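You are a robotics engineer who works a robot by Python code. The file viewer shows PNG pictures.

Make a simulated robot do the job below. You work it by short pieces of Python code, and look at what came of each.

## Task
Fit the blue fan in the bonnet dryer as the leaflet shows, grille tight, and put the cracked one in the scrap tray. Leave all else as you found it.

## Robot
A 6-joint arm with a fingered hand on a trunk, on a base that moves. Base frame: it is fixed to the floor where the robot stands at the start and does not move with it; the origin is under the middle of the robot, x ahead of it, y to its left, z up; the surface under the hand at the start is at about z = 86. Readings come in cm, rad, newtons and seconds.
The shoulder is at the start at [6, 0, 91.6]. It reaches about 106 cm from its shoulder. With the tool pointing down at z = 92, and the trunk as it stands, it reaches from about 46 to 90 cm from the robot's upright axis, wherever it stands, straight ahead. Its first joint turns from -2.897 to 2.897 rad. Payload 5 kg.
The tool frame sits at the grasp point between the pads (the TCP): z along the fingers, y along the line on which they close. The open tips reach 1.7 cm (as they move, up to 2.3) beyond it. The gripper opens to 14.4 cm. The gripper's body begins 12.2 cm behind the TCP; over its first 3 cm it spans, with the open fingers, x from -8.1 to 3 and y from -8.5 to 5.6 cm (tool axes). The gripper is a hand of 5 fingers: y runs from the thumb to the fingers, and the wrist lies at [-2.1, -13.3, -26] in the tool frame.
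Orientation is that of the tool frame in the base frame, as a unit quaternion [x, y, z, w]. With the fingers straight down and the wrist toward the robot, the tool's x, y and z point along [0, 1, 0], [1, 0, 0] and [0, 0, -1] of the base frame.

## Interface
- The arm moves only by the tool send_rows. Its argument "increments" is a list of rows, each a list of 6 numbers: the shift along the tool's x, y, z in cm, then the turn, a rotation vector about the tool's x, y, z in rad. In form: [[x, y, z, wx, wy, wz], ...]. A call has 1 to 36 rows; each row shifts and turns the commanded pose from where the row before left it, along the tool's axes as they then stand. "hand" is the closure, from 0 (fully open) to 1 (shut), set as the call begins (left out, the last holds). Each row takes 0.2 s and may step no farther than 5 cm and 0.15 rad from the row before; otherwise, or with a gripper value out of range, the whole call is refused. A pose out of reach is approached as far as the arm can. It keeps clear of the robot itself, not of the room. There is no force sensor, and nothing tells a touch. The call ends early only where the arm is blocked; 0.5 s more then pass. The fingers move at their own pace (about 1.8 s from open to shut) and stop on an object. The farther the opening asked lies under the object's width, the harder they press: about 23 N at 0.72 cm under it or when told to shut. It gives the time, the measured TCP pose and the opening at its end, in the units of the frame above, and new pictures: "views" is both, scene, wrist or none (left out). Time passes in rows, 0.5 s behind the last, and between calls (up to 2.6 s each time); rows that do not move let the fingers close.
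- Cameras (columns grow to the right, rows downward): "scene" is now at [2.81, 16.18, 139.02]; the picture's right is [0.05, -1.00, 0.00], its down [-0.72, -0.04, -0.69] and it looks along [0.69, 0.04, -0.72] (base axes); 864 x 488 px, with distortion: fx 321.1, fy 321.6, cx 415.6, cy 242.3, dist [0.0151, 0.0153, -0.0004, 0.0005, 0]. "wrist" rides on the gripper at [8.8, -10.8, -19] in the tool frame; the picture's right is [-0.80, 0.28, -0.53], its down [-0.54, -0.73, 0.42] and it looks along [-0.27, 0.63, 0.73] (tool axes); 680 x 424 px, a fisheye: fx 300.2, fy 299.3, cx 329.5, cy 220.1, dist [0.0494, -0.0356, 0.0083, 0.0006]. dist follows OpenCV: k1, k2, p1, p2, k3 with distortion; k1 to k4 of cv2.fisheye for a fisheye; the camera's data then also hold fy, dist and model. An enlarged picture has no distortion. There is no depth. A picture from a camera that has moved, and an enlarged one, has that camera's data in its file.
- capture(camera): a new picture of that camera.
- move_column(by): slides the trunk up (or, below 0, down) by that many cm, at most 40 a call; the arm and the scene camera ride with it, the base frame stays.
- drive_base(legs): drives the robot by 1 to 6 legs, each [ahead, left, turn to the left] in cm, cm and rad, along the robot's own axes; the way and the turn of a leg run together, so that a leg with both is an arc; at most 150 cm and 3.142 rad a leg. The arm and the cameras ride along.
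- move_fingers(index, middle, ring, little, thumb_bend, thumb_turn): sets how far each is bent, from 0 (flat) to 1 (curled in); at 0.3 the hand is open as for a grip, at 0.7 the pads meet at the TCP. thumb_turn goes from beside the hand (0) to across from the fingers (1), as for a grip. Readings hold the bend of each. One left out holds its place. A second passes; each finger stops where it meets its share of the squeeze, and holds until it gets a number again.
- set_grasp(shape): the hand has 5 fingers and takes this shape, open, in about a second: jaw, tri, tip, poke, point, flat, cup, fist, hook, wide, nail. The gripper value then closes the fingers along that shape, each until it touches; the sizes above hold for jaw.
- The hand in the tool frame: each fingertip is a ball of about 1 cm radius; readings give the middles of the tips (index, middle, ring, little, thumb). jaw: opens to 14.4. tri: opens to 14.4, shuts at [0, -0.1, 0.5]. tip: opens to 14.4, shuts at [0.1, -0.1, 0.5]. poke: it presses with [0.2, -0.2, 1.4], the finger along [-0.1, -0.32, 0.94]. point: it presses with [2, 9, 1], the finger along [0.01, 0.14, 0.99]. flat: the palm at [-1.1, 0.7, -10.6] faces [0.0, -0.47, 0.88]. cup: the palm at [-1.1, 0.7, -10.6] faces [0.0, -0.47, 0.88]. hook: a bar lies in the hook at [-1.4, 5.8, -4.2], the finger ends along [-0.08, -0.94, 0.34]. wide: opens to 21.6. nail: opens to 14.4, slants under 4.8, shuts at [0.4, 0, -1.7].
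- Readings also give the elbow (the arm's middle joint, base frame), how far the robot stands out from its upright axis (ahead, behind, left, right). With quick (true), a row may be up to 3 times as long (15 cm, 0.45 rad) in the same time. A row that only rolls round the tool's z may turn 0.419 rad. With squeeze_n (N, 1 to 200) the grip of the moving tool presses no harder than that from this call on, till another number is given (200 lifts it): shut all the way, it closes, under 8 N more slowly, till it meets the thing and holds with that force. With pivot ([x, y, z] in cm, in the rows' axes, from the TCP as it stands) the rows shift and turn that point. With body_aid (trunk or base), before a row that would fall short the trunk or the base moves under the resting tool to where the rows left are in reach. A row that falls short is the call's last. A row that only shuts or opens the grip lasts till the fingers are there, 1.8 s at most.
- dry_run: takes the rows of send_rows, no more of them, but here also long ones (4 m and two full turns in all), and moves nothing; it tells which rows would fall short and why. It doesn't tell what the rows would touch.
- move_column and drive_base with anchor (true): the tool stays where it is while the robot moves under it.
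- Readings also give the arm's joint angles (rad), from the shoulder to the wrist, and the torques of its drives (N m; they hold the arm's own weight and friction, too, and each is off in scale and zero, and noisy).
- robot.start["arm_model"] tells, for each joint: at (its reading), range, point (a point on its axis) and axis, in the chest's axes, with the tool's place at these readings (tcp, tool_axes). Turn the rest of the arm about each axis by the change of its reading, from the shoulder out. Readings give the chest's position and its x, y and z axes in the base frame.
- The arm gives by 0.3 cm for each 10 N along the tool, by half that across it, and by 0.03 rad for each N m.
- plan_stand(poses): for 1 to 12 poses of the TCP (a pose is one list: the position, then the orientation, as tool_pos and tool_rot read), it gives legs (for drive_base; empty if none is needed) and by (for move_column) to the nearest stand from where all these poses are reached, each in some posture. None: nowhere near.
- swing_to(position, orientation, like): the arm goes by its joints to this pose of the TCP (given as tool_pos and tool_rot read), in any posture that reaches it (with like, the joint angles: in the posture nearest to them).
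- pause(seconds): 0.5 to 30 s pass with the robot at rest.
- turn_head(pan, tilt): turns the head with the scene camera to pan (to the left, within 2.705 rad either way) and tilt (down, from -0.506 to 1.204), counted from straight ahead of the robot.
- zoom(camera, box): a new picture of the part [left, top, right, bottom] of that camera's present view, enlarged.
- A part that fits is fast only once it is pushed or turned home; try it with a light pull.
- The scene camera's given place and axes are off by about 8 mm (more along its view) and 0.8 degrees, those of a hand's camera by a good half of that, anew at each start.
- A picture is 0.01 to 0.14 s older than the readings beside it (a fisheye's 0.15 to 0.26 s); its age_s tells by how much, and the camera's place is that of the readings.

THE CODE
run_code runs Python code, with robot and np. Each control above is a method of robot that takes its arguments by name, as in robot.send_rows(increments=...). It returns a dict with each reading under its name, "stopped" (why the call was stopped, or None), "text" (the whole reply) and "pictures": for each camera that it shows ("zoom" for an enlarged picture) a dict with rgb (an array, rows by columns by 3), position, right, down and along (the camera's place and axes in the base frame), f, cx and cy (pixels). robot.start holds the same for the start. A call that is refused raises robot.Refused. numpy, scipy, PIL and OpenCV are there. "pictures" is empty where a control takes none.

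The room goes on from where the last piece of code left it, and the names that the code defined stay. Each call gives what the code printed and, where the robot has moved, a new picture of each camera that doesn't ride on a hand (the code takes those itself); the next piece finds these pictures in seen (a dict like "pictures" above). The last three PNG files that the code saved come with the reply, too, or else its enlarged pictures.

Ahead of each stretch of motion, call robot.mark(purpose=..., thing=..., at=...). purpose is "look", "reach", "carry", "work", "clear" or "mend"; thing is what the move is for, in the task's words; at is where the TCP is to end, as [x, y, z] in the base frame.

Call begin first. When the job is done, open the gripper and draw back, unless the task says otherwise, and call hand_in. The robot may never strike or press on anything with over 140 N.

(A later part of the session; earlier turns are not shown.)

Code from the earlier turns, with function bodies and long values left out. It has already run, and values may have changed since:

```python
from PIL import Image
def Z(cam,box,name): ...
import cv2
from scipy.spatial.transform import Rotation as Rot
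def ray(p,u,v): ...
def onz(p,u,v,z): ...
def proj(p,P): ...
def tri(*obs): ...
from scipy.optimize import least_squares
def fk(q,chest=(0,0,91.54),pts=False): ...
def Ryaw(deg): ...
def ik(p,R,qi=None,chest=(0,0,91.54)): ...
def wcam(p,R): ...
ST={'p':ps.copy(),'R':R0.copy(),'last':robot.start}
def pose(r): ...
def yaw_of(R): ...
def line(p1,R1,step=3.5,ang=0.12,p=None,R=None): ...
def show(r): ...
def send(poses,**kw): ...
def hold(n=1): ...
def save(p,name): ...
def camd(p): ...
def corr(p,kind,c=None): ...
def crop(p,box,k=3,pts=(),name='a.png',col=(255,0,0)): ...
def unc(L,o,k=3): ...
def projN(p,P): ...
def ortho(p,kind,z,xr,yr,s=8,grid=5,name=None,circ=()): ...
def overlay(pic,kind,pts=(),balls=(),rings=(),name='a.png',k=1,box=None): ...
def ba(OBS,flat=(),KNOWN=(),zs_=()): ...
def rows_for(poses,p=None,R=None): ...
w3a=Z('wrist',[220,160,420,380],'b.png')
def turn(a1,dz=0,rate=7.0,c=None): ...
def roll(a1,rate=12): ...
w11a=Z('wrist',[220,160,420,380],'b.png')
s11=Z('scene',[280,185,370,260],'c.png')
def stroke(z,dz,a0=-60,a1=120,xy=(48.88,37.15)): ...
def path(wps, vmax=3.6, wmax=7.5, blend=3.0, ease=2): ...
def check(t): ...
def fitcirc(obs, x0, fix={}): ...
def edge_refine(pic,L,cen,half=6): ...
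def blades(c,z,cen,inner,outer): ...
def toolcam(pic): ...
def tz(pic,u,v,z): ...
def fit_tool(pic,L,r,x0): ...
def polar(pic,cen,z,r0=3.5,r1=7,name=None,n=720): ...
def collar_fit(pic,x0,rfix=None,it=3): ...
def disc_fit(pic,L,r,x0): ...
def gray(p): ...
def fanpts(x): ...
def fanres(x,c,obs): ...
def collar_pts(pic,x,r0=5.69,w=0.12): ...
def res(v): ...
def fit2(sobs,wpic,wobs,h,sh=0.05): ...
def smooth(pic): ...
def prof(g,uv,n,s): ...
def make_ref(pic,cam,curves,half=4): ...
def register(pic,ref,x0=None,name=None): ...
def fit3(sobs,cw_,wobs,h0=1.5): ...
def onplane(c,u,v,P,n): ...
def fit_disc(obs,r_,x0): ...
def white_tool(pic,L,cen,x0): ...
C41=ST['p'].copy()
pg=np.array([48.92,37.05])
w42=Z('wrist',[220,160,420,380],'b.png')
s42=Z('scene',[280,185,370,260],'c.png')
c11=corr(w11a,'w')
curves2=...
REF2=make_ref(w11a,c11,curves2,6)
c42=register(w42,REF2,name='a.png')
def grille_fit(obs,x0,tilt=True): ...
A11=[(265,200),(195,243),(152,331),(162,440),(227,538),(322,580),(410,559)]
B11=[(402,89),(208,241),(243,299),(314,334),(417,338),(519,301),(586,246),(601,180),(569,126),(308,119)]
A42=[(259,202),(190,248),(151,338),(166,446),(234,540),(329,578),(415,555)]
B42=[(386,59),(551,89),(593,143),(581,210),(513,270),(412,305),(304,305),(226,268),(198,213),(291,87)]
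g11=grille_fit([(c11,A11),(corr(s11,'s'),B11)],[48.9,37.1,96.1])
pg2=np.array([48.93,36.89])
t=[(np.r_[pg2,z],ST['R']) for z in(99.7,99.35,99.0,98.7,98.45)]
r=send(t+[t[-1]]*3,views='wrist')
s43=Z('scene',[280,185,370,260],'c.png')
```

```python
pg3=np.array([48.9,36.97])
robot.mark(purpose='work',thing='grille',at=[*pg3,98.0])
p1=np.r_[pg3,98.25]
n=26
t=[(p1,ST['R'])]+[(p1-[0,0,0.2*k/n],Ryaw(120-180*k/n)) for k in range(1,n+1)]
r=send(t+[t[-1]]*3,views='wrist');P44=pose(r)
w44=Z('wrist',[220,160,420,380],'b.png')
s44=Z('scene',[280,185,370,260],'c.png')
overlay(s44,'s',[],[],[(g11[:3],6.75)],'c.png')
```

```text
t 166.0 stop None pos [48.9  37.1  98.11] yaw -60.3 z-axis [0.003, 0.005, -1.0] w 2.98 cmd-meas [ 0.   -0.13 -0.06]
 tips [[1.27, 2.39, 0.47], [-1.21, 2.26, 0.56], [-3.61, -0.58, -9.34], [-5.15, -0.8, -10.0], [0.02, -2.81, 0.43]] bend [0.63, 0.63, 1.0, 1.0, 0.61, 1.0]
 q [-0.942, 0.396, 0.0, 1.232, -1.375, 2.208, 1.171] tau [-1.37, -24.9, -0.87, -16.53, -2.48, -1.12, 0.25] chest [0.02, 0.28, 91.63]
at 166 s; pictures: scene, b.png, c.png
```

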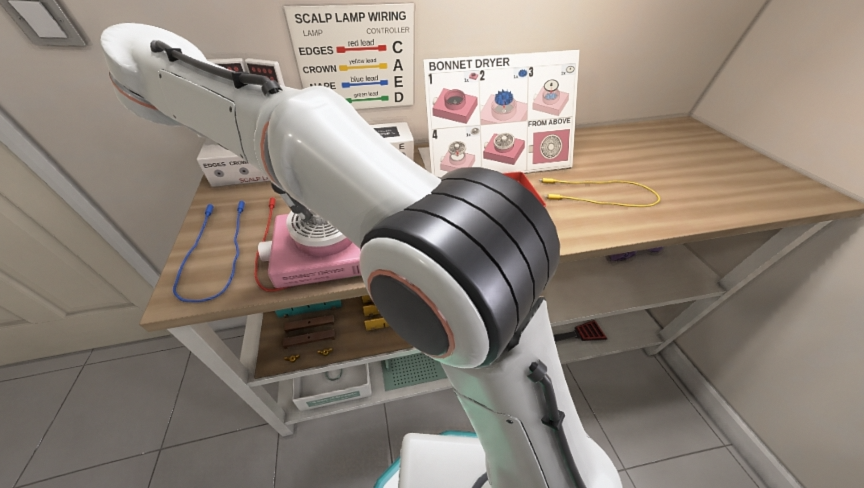

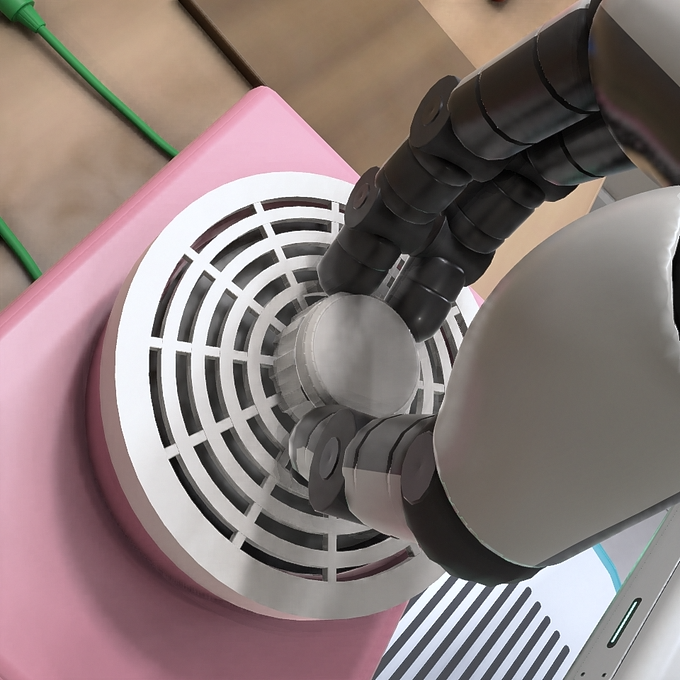

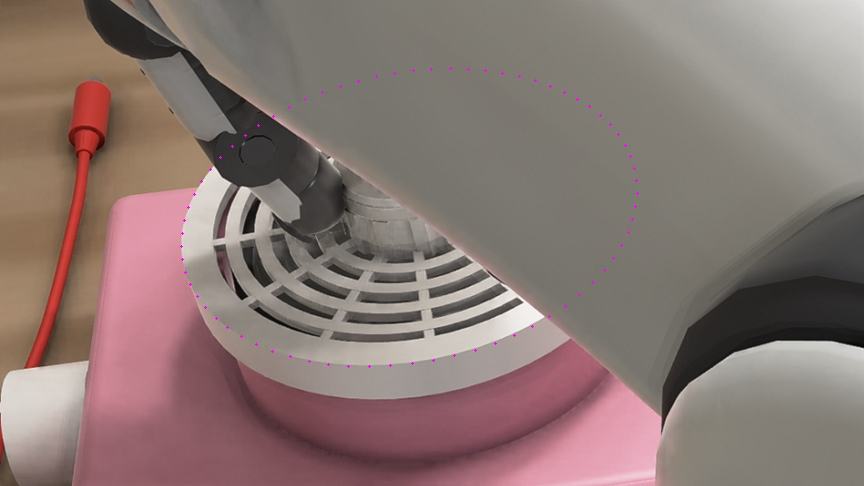

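```python
def cw_stroke(z,dz,a1=-60,a0=120,rate=7.0,xy=pg3):
    pc=np.array([*xy,z])
    robot.mark(purpose='reach',thing='grille',at=pc.tolist())
    send([(pc,ST['R'])]*3,hand=0.58)
    send(roll(a0,11))
    send(hold(6),hand=1.0)
    robot.mark(purpose='work',thing='grille',at=(pc+[0,0,dz]).tolist())
    t=turn(a1,dz,rate)
    return send(t+[t[-1]]*3,views='wrist')
r=cw_stroke(98.25,-0.3)
w45=Z('wrist',[220,160,420,380],'b.png')
s45=Z('scene',[280,185,370,260],'c.png')
overlay(s45,'s',[],[],[(g11[:3],6.75)],'c.png')
```

```text
t 167.1 stop None pos [49.14 36.96 97.96] yaw -60.3 z-axis [0.002, -0.001, -1.0] w 5.51 cmd-meas [-0.24  0.01  0.29]
 tips [[1.29, 3.75, 0.56], [-1.18, 3.77, 0.47], [-3.61, -0.77, -8.79], [-5.21, -1.05, -9.52], [-0.07, -4.07, 0.41]] bend [0.55, 0.55, 0.99, 1.0, 0.55, 1.0]
 q [-0.941, 0.4, 0.0, 1.23, -1.377, 2.21, 1.169] tau [-2.47, -28.51, -0.74, -17.55, -2.63, -1.06, 0.26] chest [0.06, 0.3, 91.62]
t 170.9 stop None pos [49.08 37.15 97.92] yaw 119.9 z-axis [0.005, 0.003, -1.0] w 6.22 cmd-meas [-0.18 -0.18  0.33]
 tips [[1.2, 4.0, 0.55], [-1.14, 3.98, 0.5], [-3.52, -1.03, -7.75], [-5.11, -1.1, -8.81], [0.02, -4.18, 0.37]] bend [0.53, 0.53, 0.95, 0.96, 0.53, 1.0]
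 q [-0.475, 0.37, 0.0, 1.272, 0.056, 1.859, -2.246] tau [-3.0, -28.42, -0.75, -18.67, 2.59, 1.68, 0.23] chest [0.07, 0.19, 91.56]
t 173.6 stop None pos [49.09 37.1  97.93] yaw 119.7 z-axis [-0.001, -0.004, -1.0] w 3.17 cmd-meas [-0.19 -0.13  0.32]
 tips [[1.16, 2.56, 0.45], [-1.28, 2.47, 0.47], [-3.57, -0.93, -9.13], [-5.22, -0.82, -9.88], [-0.08, -2.67, 0.37]] bend [0.61, 0.62, 1.0, 1.0, 0.61, 1.0]
 q [-0.475, 0.375, 0.0, 1.267, 0.051, 1.866, -2.241] tau [-2.82, -28.61, -0.81, -18.7, 2.69, 1.97, 0.24] chest [0.06, 0.17, 91.55]
t 179.6 stop None pos [48.86 37.07 97.79] yaw -60.1 z-axis [0.004, 0.001, -1.0] w 3.09 cmd-meas [ 0.04 -0.1   0.16]
 tips [[1.16, 2.58, 0.48], [-1.11, 2.38, 0.59], [-3.59, -0.55, -9.31], [-5.25, -0.84, -10.02], [-0.08, -2.67, 0.37]] bend [0.62, 0.63, 1.0, 1.0, 0.61, 1.0]
 q [-0.944, 0.396, 0.0, 1.239, -1.37, 2.201, 1.178] tau [-1.0, -27.1, -0.77, -19.14, -3.52, -2.24, 0.45] chest [-0.03, 0.18, 91.5]
at 180 s; pictures: scene, b.png, c.png
```

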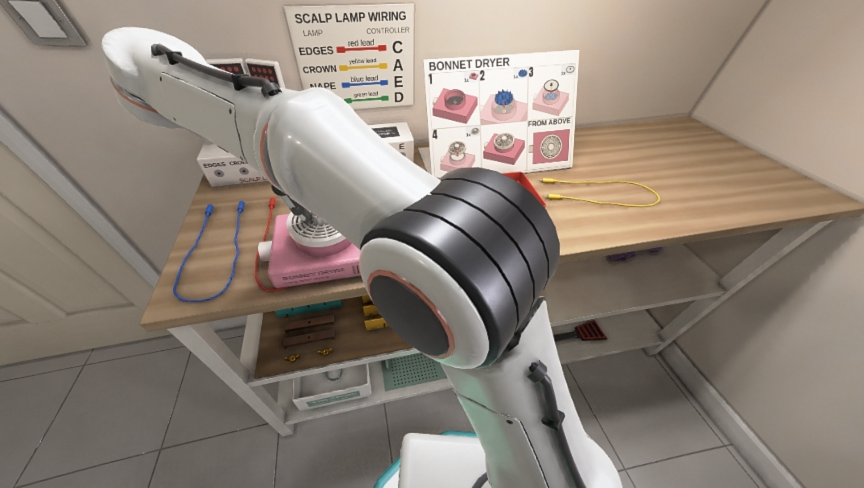

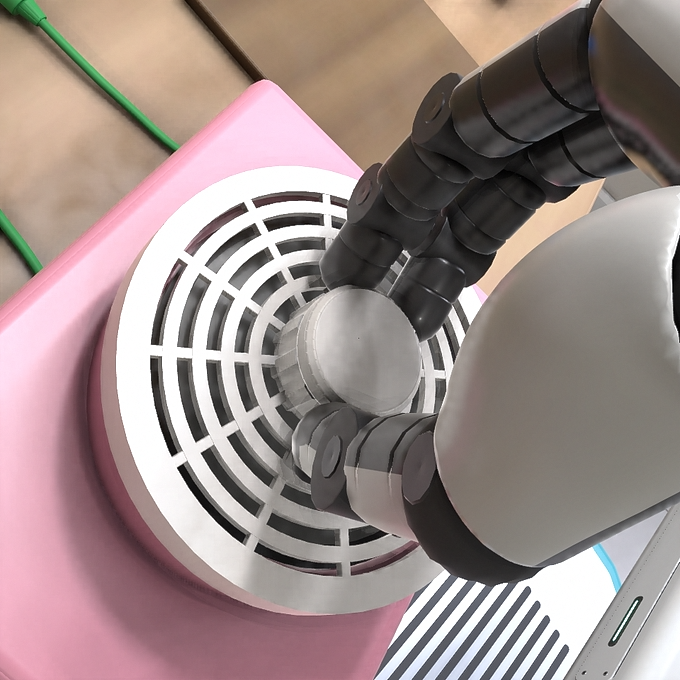

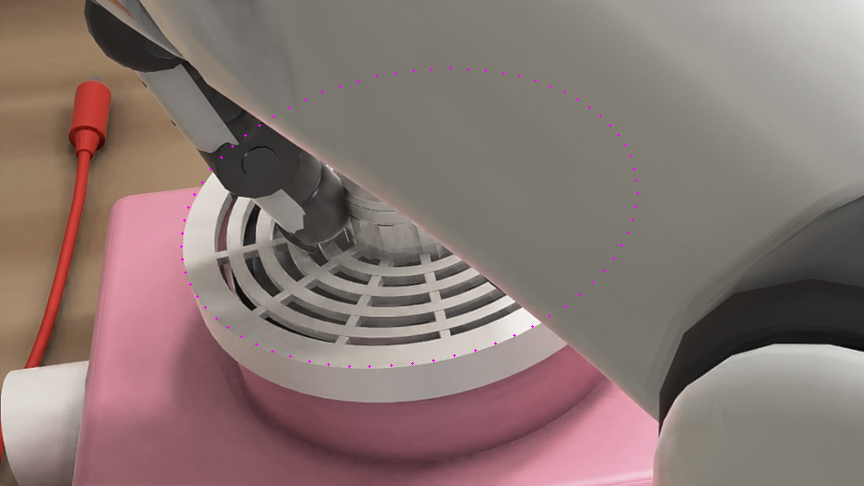

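```python
def edge_y(pic,cols,y0,y1,ch):
    g=cv2.GaussianBlur(pic['rgb'].astype(np.float32),(0,0),0.8);v=(g[y0:y1,cols[0]:cols[1]]@np.array(ch,np.float32));o=[]
    for c in v.T:
        d=np.abs(np.gradient(c));k=np.argmax(d[2:-2])+2;w=d[k-2:k+3];o.append(y0+k+(w*np.arange(-2,3)).sum()/w.sum())
    return np.median(o)
def gheight(pic):
    a=edge_y(pic,(365,400),388,420,(0,1,0));b=edge_y(pic,(130,170),180,215,(0,0,1));return round(a,2),round(b,2),round(a-b,2)
for n,ang in(('s4',45),('s5',175),('s6',175),('s8',345),('s9',345),('s11',520),('s43',None),('s44',None),('s45',None)): print(n,ang,gheight(globals()[n]))
```

```text
s4 45 (np.float64(405.69), np.float64(193.26), np.float64(212.43))
s5 175 (np.float64(404.16), np.float64(193.79), np.float64(210.37))
s6 175 (np.float64(403.71), np.float64(193.2), np.float64(210.5))
s8 345 (np.float64(401.41), np.float64(193.7), np.float64(207.72))
s9 345 (np.float64(400.97), np.float64(192.79), np.float64(208.18))
s11 520 (np.float64(397.82), np.float64(192.99), np.float64(204.82))
s43 None (np.float64(395.7), np.float64(192.48), np.float64(203.23))
s44 None (np.float64(398.72), np.float64(192.39), np.float64(206.33))
s45 None (np.float64(402.05), np.float64(192.36), np.float64(209.69))
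at 180 s; pictures: none, as the robot has not moved
```

```python
r=cw_stroke(98.15,-0.25,xy=np.array([48.85,36.97]))
w46=Z('wrist',[220,160,420,380],'b.png')
s46=Z('scene',[280,185,370,260],'c.png');print(gheight(s46))
```

```text
t 180.7 stop None pos [48.95 36.97 98.03] yaw -60.1 z-axis [0.002, -0.001, -1.0] w 5.68 cmd-meas [-0.1   0.    0.12]
 tips [[1.27, 3.92, 0.49], [-1.17, 3.79, 0.43], [-3.66, -0.95, -8.79], [-5.14, -1.04, -9.6], [0.01, -4.12, 0.37]] bend [0.54, 0.55, 1.0, 1.0, 0.55, 1.0]
 q [-0.942, 0.396, 0.0, 1.236, -1.375, 2.206, 1.169] tau [-2.39, -28.56, -0.87, -17.82, -2.67, -0.85, 0.18] chest [0.02, 0.2, 91.5]
t 184.7 stop None pos [49.06 37.26 97.96] yaw 120.0 z-axis [0.0, 0.0, -1.0] w 6.12 cmd-meas [-0.21 -0.29  0.19]
 tips [[1.34, 4.05, 0.55], [-1.14, 3.98, 0.45], [-3.55, -1.08, -7.95], [-5.09, -1.22, -8.89], [0.01, -4.12, 0.37]] bend [0.53, 0.53, 0.95, 0.96, 0.53, 1.0]
 q [-0.475, 0.377, 0.0, 1.264, 0.049, 1.873, -2.248] tau [-2.24, -28.58, -0.71, -18.45, 2.54, 1.73, 0.24] chest [0.04, 0.07, 91.56]
t 187.4 stop None pos [49.03 37.25 97.97] yaw 120.0 z-axis [-0.003, -0.003, -1.0] w 3.12 cmd-meas [-0.18 -0.28  0.18]
 tips [[1.16, 2.48, 0.51], [-1.31, 2.43, 0.63], [-3.56, -0.76, -9.24], [-5.2, -0.74, -9.8], [0.0, -2.8, 0.42]] bend [0.62, 0.62, 1.0, 1.0, 0.61, 1.0]
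 q [-0.475, 0.379, 0.0, 1.262, 0.047, 1.876, -2.248] tau [-2.07, -28.43, -0.85, -18.75, 2.3, 1.59, 0.23] chest [0.04, 0.07, 91.56]
t 193.4 stop None pos [48.96 37.15 97.78] yaw -59.4 z-axis [0.009, -0.002, -1.0] w 3.03 cmd-meas [-0.11 -0.18  0.12]
 tips [[1.19, 2.41, 0.5], [-1.31, 2.41, 0.47], [-3.49, -0.57, -9.33], [-5.27, -0.88, -10.0], [-0.32, -2.7, 0.42]] bend [0.63, 0.62, 1.0, 1.0, 0.61, 1.0]
 q [-0.948, 0.393, 0.0, 1.246, -1.37, 2.187, 1.185] tau [-1.32, -26.48, -0.89, -16.33, -2.26, -0.37, 0.35] chest [0.0, 0.1, 91.56]
(np.float64(405.91), np.float64(192.56), np.float64(213.34))
at 193 s; pictures: scene, b.png, c.png
```

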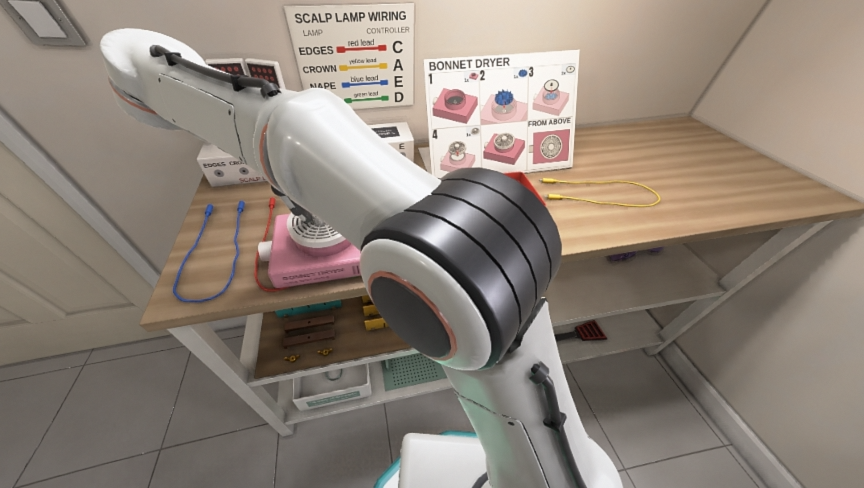

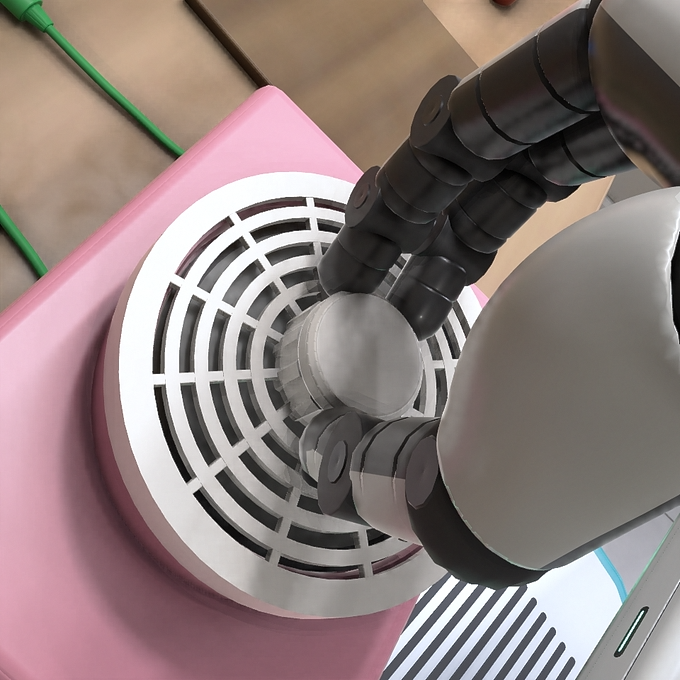

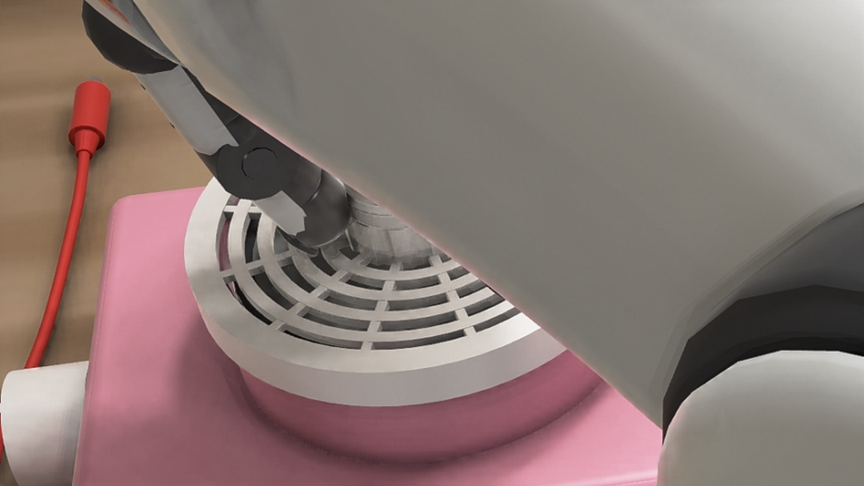

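```python
A46=[(232,213),(172,278),(154,379),(189,487),(271,563),(368,576),(310,198)]
g46=grille_fit([(corr(w46,'w'),A46)],[48.9,37.1,95.7],False)
grille_fit([(corr(w3a,'w'),[(274,190),(203,229),(157,315),(163,423),(226,524),(318,571)])],[48.9,37.1,95.7],False)
t=turn(-74,-0.02,3.5);check(t)
robot.mark(purpose='work',thing='grille',at=t[-1][0].tolist())
r=send(t+[t[-1]]*3,views='wrist');print(r['text'])
w47=Z('wrist',[220,160,420,380],'b.png')
s47=Z('scene',[280,185,370,260],'c.png');print(gheight(s47))
```

```text
grille [48.98 37.11 95.59] tilt [-0. -0.] phase 1.6 rms 0.68
grille [48.83 37.03 95.85] tilt [-0. -0.] phase 15.6 rms 0.9
4 rows; every row is in reach
fingertips at the last pose, as now bent (base frame): [[50.8, 35.1, 97.1], [48.4, 34.4, 97.1], [45.5, 36.7, 106.9], [43.8, 36.4, 107.6], [48.0, 39.6, 97.2]]
t 194.9 stop None pos [48.98 37.1  97.76] yaw -73.3 z-axis [0.007, -0.007, -1.0] w 3.05 cmd-meas [-0.13 -0.13  0.12]
 tips [[1.25, 2.32, 0.55], [-1.08, 2.41, 0.43], [-3.49, -0.57, -9.33], [-5.27, -0.88, -10.0], [-0.15, -2.81, 0.44]] bend [0.63, 0.62, 1.0, 1.0, 0.6, 1.0]
 q [-0.927, 0.501, 0.0, 1.091, -1.518, 2.48, 1.145] tau [1.82, -28.18, -0.76, -15.47, -3.05, -1.01, 0.53] chest [0.01, 0.19, 91.54]
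clock: 194.9
tool_pos: [48.98, 37.1, 97.76]
tool_rot: [0.989, 0.145, 0.003, 0.004]
width: 3.05
shape: tri
bend: [0.63, 0.62, 1.0, 1.0, 0.6, 1.0]
fingertips: [[1.25, 2.32, 0.55], [-1.08, 2.41, 0.43], [-3.49, -0.57, -9.33], [-5.27, -0.88, -10.0], [-0.15, -2.81, 0.44]]
joint angles: [-0.927, 0.501, 0.0, 1.091, -1.518, 2.48, 1.145]
joint torques: [1.82, -28.18, -0.76, -15.47, -3.05, -1.01, 0.53]
elbow: [18.0, 15.88, 120.8]
joints allow a turn about the tool's z of: [0.175, -3.84]
trunk travel left (down, up): [-32.5, 26.5]
robot x, y, heading: [-0.3, -0.03, 0.0]
stands out: [55.4, 31.9, 55.0, 31.9]
chest position: [0.01, 0.19, 91.54]
chest axes: [[1.0, 0.0001, -0.0004], [-0.0001, 1.0, -0.0019], [0.0004, 0.0019, 1.0]]
head pan, tilt: [0.054, 0.803]
(np.float64(405.81), np.float64(192.19), np.float64(213.62))
at 195 s; pictures: scene, b.png, c.png
```

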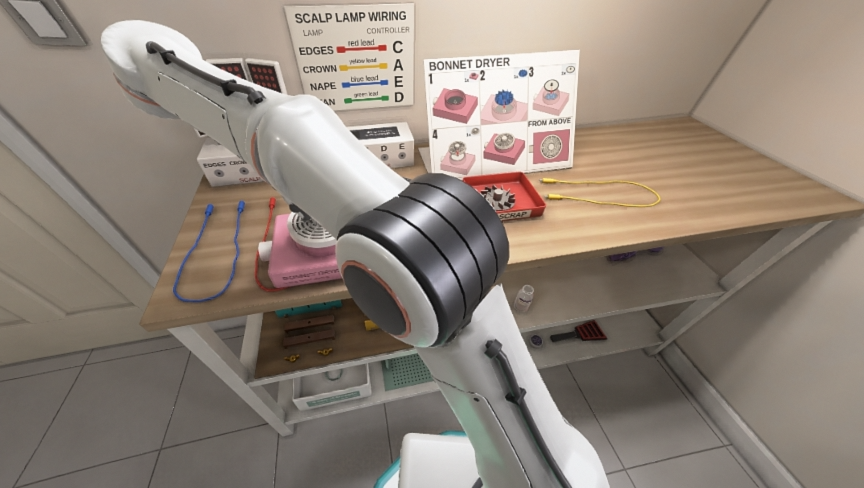

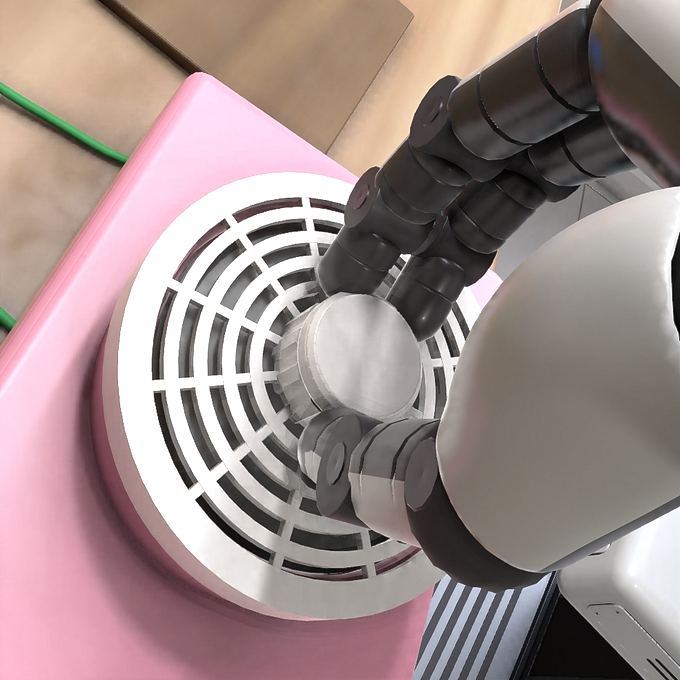

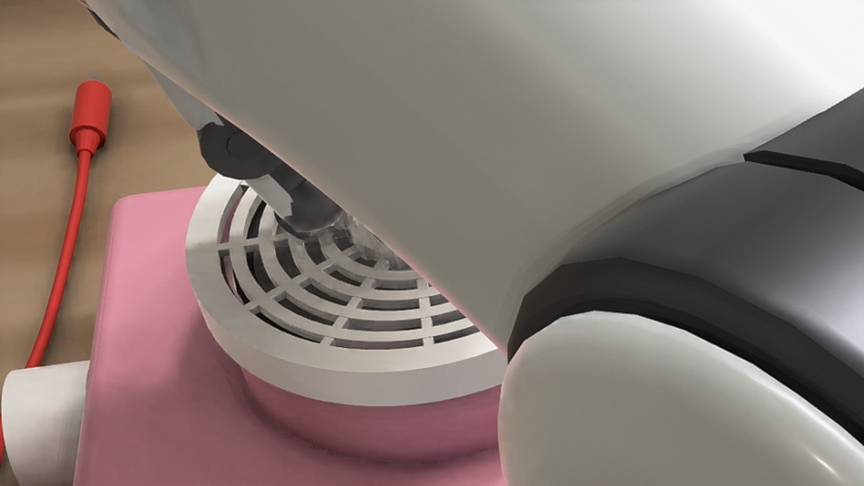

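```python
pc=np.array([48.85,36.97,97.95])
robot.mark(purpose='reach',thing='grille',at=pc.tolist())
send([(pc,Ryaw(-72))]*3,hand=0.58)
send(roll(5,10))
r=send(hold(6),hand=1.0,views='wrist')
w48=Z('wrist',[220,160,420,380],'/tmp/x.png');s48=Z('scene',[255,185,395,295],'a.png')
robot.mark(purpose='work',thing='grille',at=pc.tolist())
t=turn(-13,-0.05,3.0)
r=send(t+[t[-1]]*3,views='wrist')
w49=Z('wrist',[220,160,420,380],'b.png');s49=Z('scene',[255,185,395,295],'c.png')
save(s48,'a.png');Image.fromarray(np.hstack([w48['rgb'],w49['rgb']])).save('b.png');save(s49,'c.png')
```

```text
t 196.0 stop None pos [48.98 37.11 97.73] yaw -72.1 z-axis [0.001, -0.004, -1.0] w 5.28 cmd-meas [-0.13 -0.14  0.22]
 tips [[1.31, 3.76, 0.65], [-1.22, 3.78, 0.6], [-3.55, -1.05, -8.85], [-5.23, -0.97, -9.65], [-0.18, -4.09, 0.35]] bend [0.55, 0.55, 1.0, 1.0, 0.55, 1.0]
 q [-0.927, 0.487, 0.0, 1.108, -1.492, 2.445, 1.152] tau [-2.06, -29.65, -0.91, -17.73, -2.48, -0.92, 0.16] chest [0.05, 0.17, 91.53]
t 198.3 stop None pos [48.91 37.08 97.66] yaw 5.2 z-axis [0.002, -0.004, -1.0] w 6.09 cmd-meas [-0.06 -0.11  0.29]
 tips [[1.2, 4.13, 0.5], [-1.24, 3.99, 0.62], [-3.57, -1.07, -7.78], [-5.11, -1.18, -8.81], [-0.06, -4.16, 0.46]] bend [0.53, 0.53, 0.95, 0.96, 0.53, 1.0]
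 q [-0.846, 0.0, 0.0, 1.742, -0.836, 1.134, 0.654] tau [-2.03, -21.53, -0.77, -21.0, -1.8, -2.03, 0.25] chest [0.07, 0.06, 91.61]
t 200.9 stop None pos [48.88 37.08 97.64] yaw 5.0 z-axis [0.0, -0.003, -1.0] w 3.06 cmd-meas [-0.03 -0.11  0.31]
 tips [[1.29, 2.34, 0.54], [-1.15, 2.42, 0.48], [-3.6, -0.79, -9.13], [-5.16, -0.85, -9.9], [0.0, -2.82, 0.44]] bend [0.62, 0.63, 1.0, 1.0, 0.6, 1.0]
 q [-0.846, -0.002, 0.0, 1.745, -0.836, 1.131, 0.658] tau [-2.14, -21.26, -0.79, -21.88, -2.02, -2.15, 0.24] chest [0.07, 0.06, 91.62]
t 202.9 stop None pos [49.02 37.3  97.75] yaw -11.8 z-axis [0.003, 0.005, -1.0] w 2.78 cmd-meas [-0.17 -0.33  0.15]
 tips [[1.43, 2.14, 0.56], [-1.21, 2.46, 0.57], [-3.67, -0.63, -9.26], [-5.27, -0.73, -9.92], [-0.6, -2.64, 0.35]] bend [0.63, 0.62, 1.0, 1.0, 0.61, 1.0]
 q [-0.906, 0.075, 0.0, 1.658, -1.014, 1.375, 0.906] tau [2.01, -24.03, -0.71, -19.12, -3.14, 0.14, 0.36] chest [0.06, 0.13, 91.65]
at 203 s; pictures: scene, a.png, b.png, c.png
```

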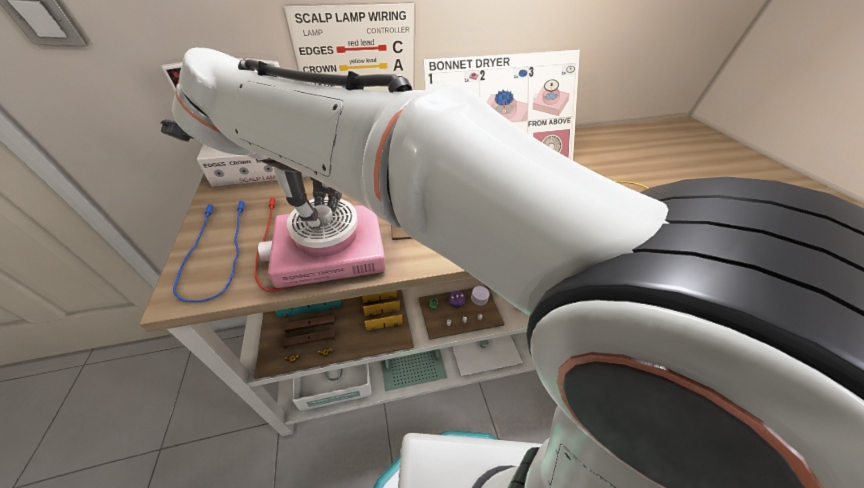

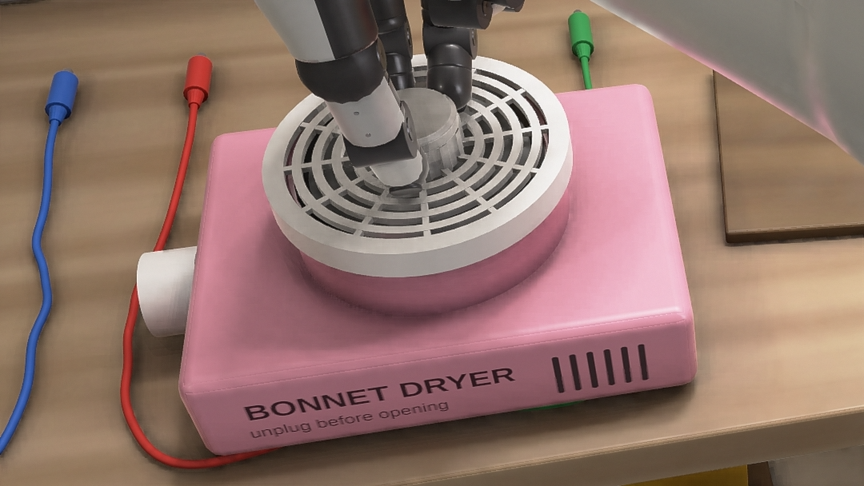

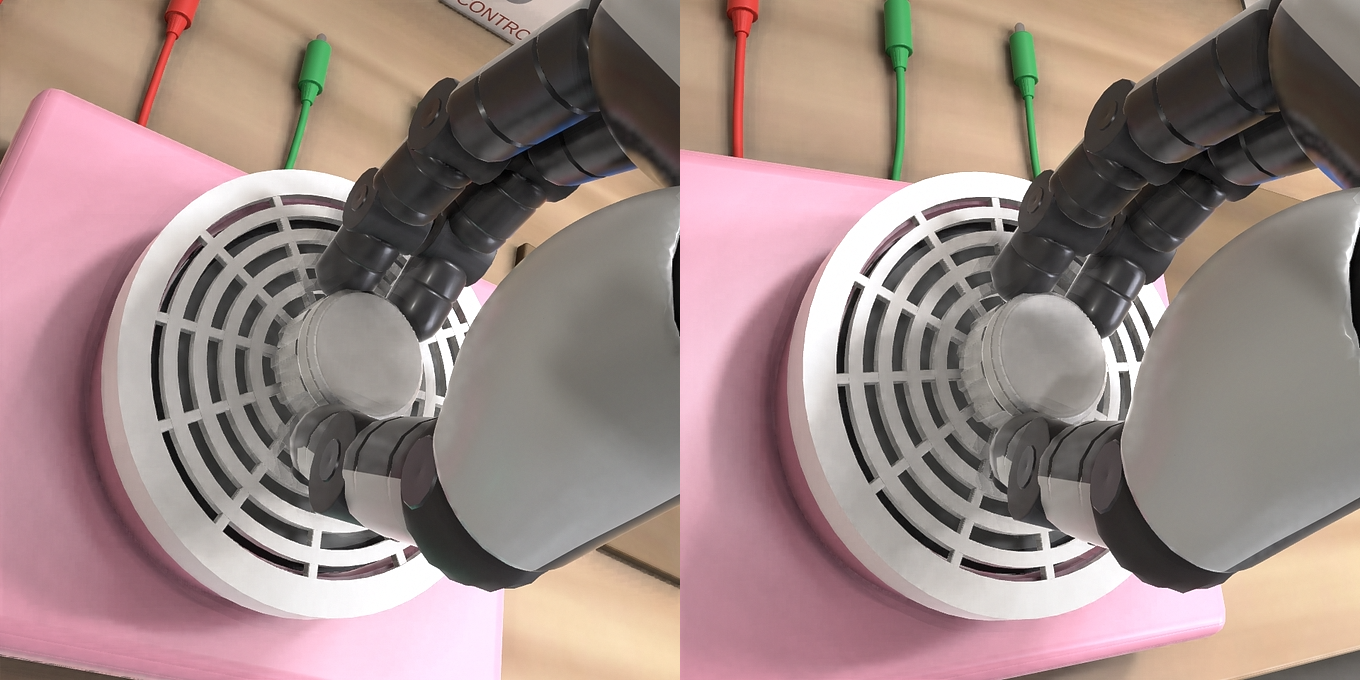

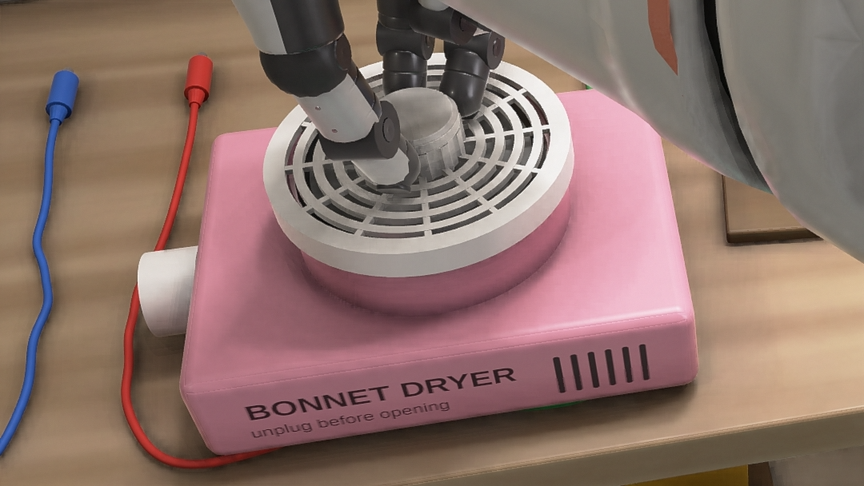

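```python
t=turn(-23,0,2.5)
r=send(t+[t[-1]]*3,views='wrist')
w50=Z('wrist',[220,160,420,380],'b.png');s50=Z('scene',[255,185,395,295],'c.png')
for s in(s49,s50):
    print('grille front',cv2.phaseCorrelate(gray(s48)[200:250,340:520],gray(s)[200:250,340:520])[0],'label',cv2.phaseCorrelate(gray(s48)[340:450,230:670],gray(s)[340:450,230:670])[0],'plug',cv2.phaseCorrelate(gray(s48)[40:140,30:230],gray(s)[40:140,30:230])[0])
grille_fit([(corr(w48,'w'),[(277,197),(202,236),(155,317),(160,427),(221,527),(313,578)])],[48.9,37.1,95.7],False)
grille_fit([(corr(w49,'w'),[(237,212),(178,276),(156,378),(190,487),(273,565),(370,578),(316,197)])],[48.9,37.1,95.7],False)
```

```text
t 204.5 stop None pos [49.13 37.26 97.75] yaw -22.2 z-axis [0.006, 0.006, -1.0] w 2.89 cmd-meas [-0.28 -0.29  0.15]
 tips [[1.33, 2.01, 0.45], [-1.21, 2.46, 0.57], [-3.67, -0.63, -9.26], [-5.27, -0.73, -9.92], [0.58, -2.61, 0.36]] bend [0.65, 0.62, 1.0, 1.0, 0.61, 0.99]
 q [-0.932, 0.136, 0.0, 1.587, -1.101, 1.536, 1.016] tau [0.35, -23.87, -0.81, -17.18, -2.88, 1.41, 0.09] chest [0.08, 0.15, 91.66]
grille front (0.5182084999983942, 0.035892628751781785) label (0.9625563043021543, -0.07032192528514258) plug (0.7292541399779964, -0.36455865793281106)
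grille front (7.463547171746654, 0.7947211525942564) label (1.223266346057386, -0.5022441261549986) plug (0.621868608954955, -0.36149134298682384)
grille [49.02 37.03 95.52] tilt [-0. -0.] phase 19.3 rms 1.0
grille [48.88 37.07 95.7 ] tilt [-0. -0.] phase 18.6 rms 0.68
at 205 s; pictures: scene, b.png, c.png
```

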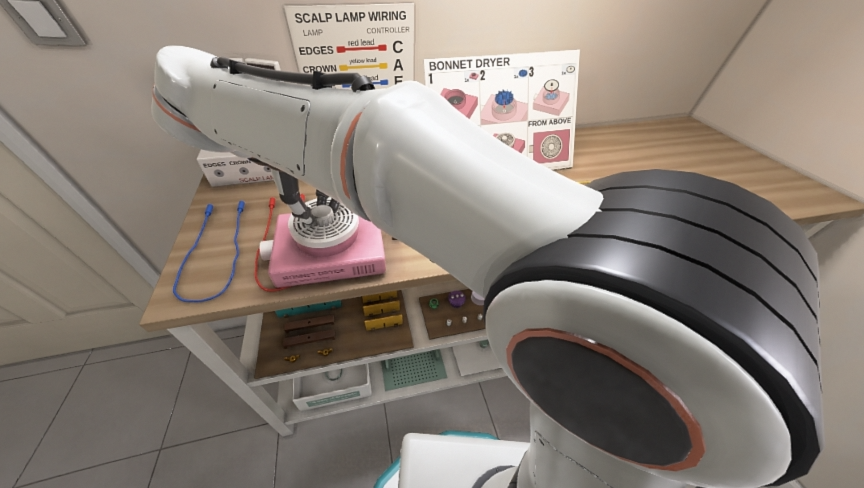

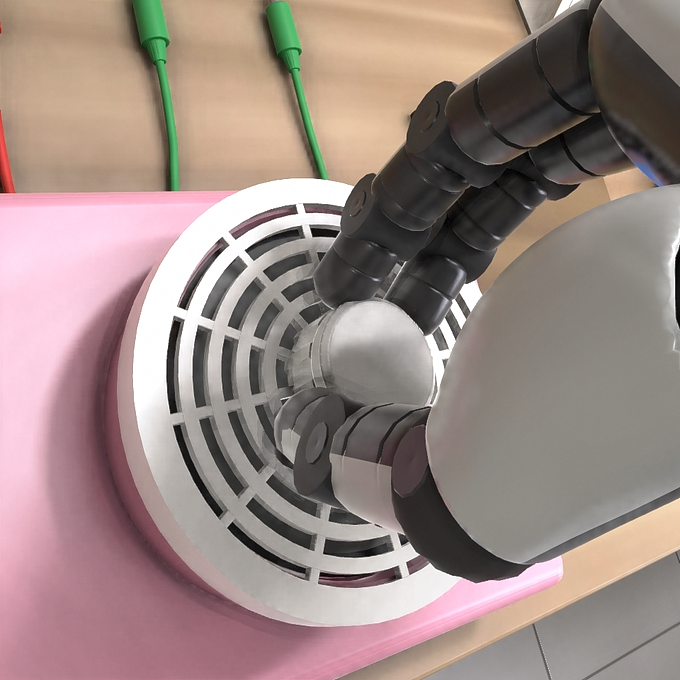

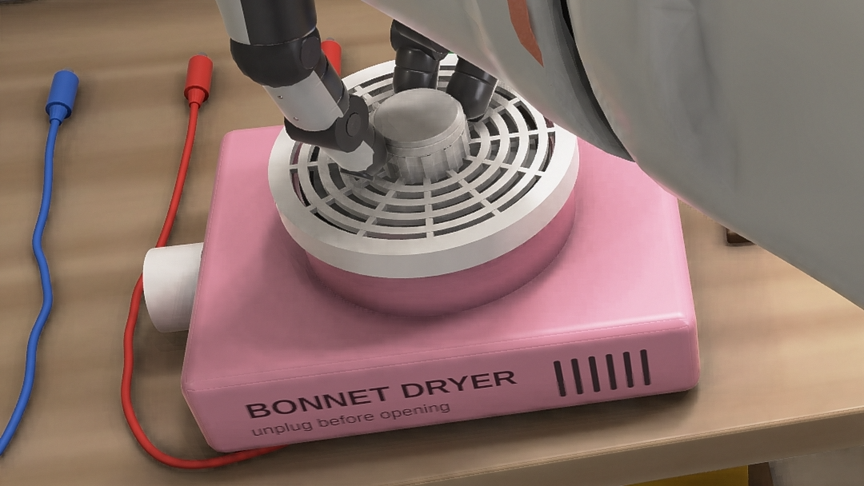

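```python
robot.mark(purpose='clear',thing='grille',at=[46,24,111])
pq=ST['p'].copy()
r=send([(pq+[0,0,z],ST['R']) for z in(0,0,0.05,0.15,0.3)],hand=0.4)
assert min(abs(r['fingertips'][i][1]) for i in(0,1,4))>3.4
t=path([([*pq[:2],105],-20),([46,24,111],5)],blend=2.5,vmax=3.0)
check(t)
r=send(t+[t[-1]]*3,hand=0.0,views='both')
f1=Z('scene',[250,180,400,300],'a.png');f2=Z('scene',[380,160,560,260],'b.png');f3=Z('wrist',[40,130,300,380],'c.png')
Bf=[(386,59)]
```

```text
t 207.1 stop None pos [48.83 37.19 98.05] yaw -23.1 z-axis [0.004, 0.005, -1.0] w 8.7 cmd-meas [ 0.02 -0.22  0.15]
 tips [[1.26, 5.29, 0.64], [-1.14, 5.33, 0.54], [-3.53, -0.97, -7.97], [-5.08, -1.22, -8.74], [-0.06, -5.48, 0.33]] bend [0.46, 0.46, 0.95, 0.96, 0.46, 1.0]
 q [-0.934, 0.136, 0.0, 1.58, -1.11, 1.56, 1.014] tau [-2.29, -23.26, -0.85, -20.19, -2.77, -1.26, 0.19] chest [0.05, 0.09, 91.66]
10 rows; every row is in reach
fingertips at the last pose, as now bent (base frame): [[51.3, 25.7, 110.1], [51.6, 23.4, 110.2], [45.4, 20.5, 118.6], [45.4, 18.9, 119.5], [40.7, 23.6, 110.3]]
t 210.4 stop None pos [ 46.02  24.12 110.76] yaw 4.6 z-axis [-0.0, 0.003, -1.0] w 13.63 cmd-meas [-0.02 -0.12  0.24]
 tips [[1.27, 8.16, 0.49], [-1.2, 8.17, 0.66], [-3.53, -0.97, -7.97], [-5.08, -1.22, -8.74], [-0.03, -8.28, 0.35]] bend [0.3, 0.3, 0.95, 0.96, 0.34, 0.97]
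 q [-0.656, -0.278, 0.0, 1.693, -0.757, 1.401, 0.22] tau [-1.87, -13.07, -0.87, -20.54, -1.45, -2.54, 0.22] chest [0.02, 0.18, 91.55]
at 211 s; pictures: scene, a.png, b.png, c.png
```

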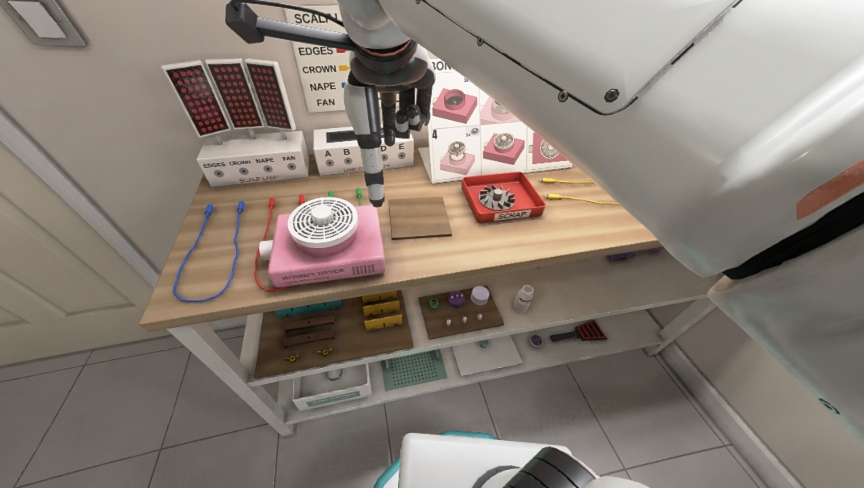

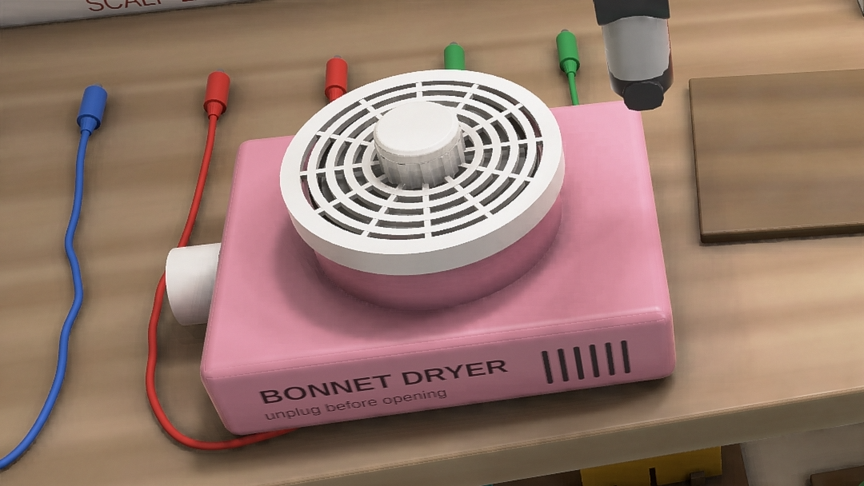

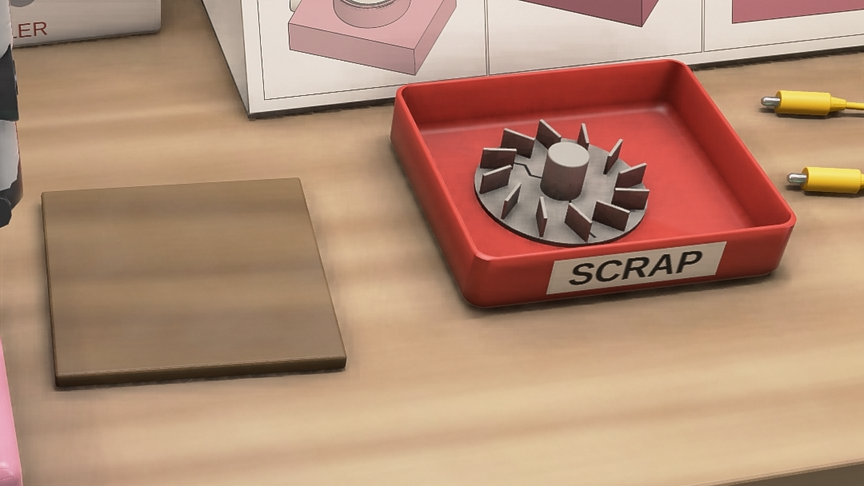

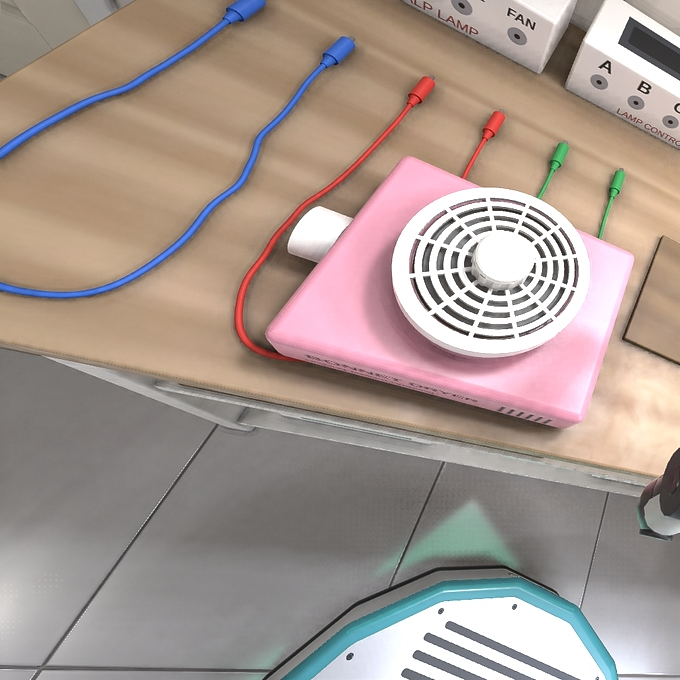

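Request:
hand_in()

```text
Handed in.
```

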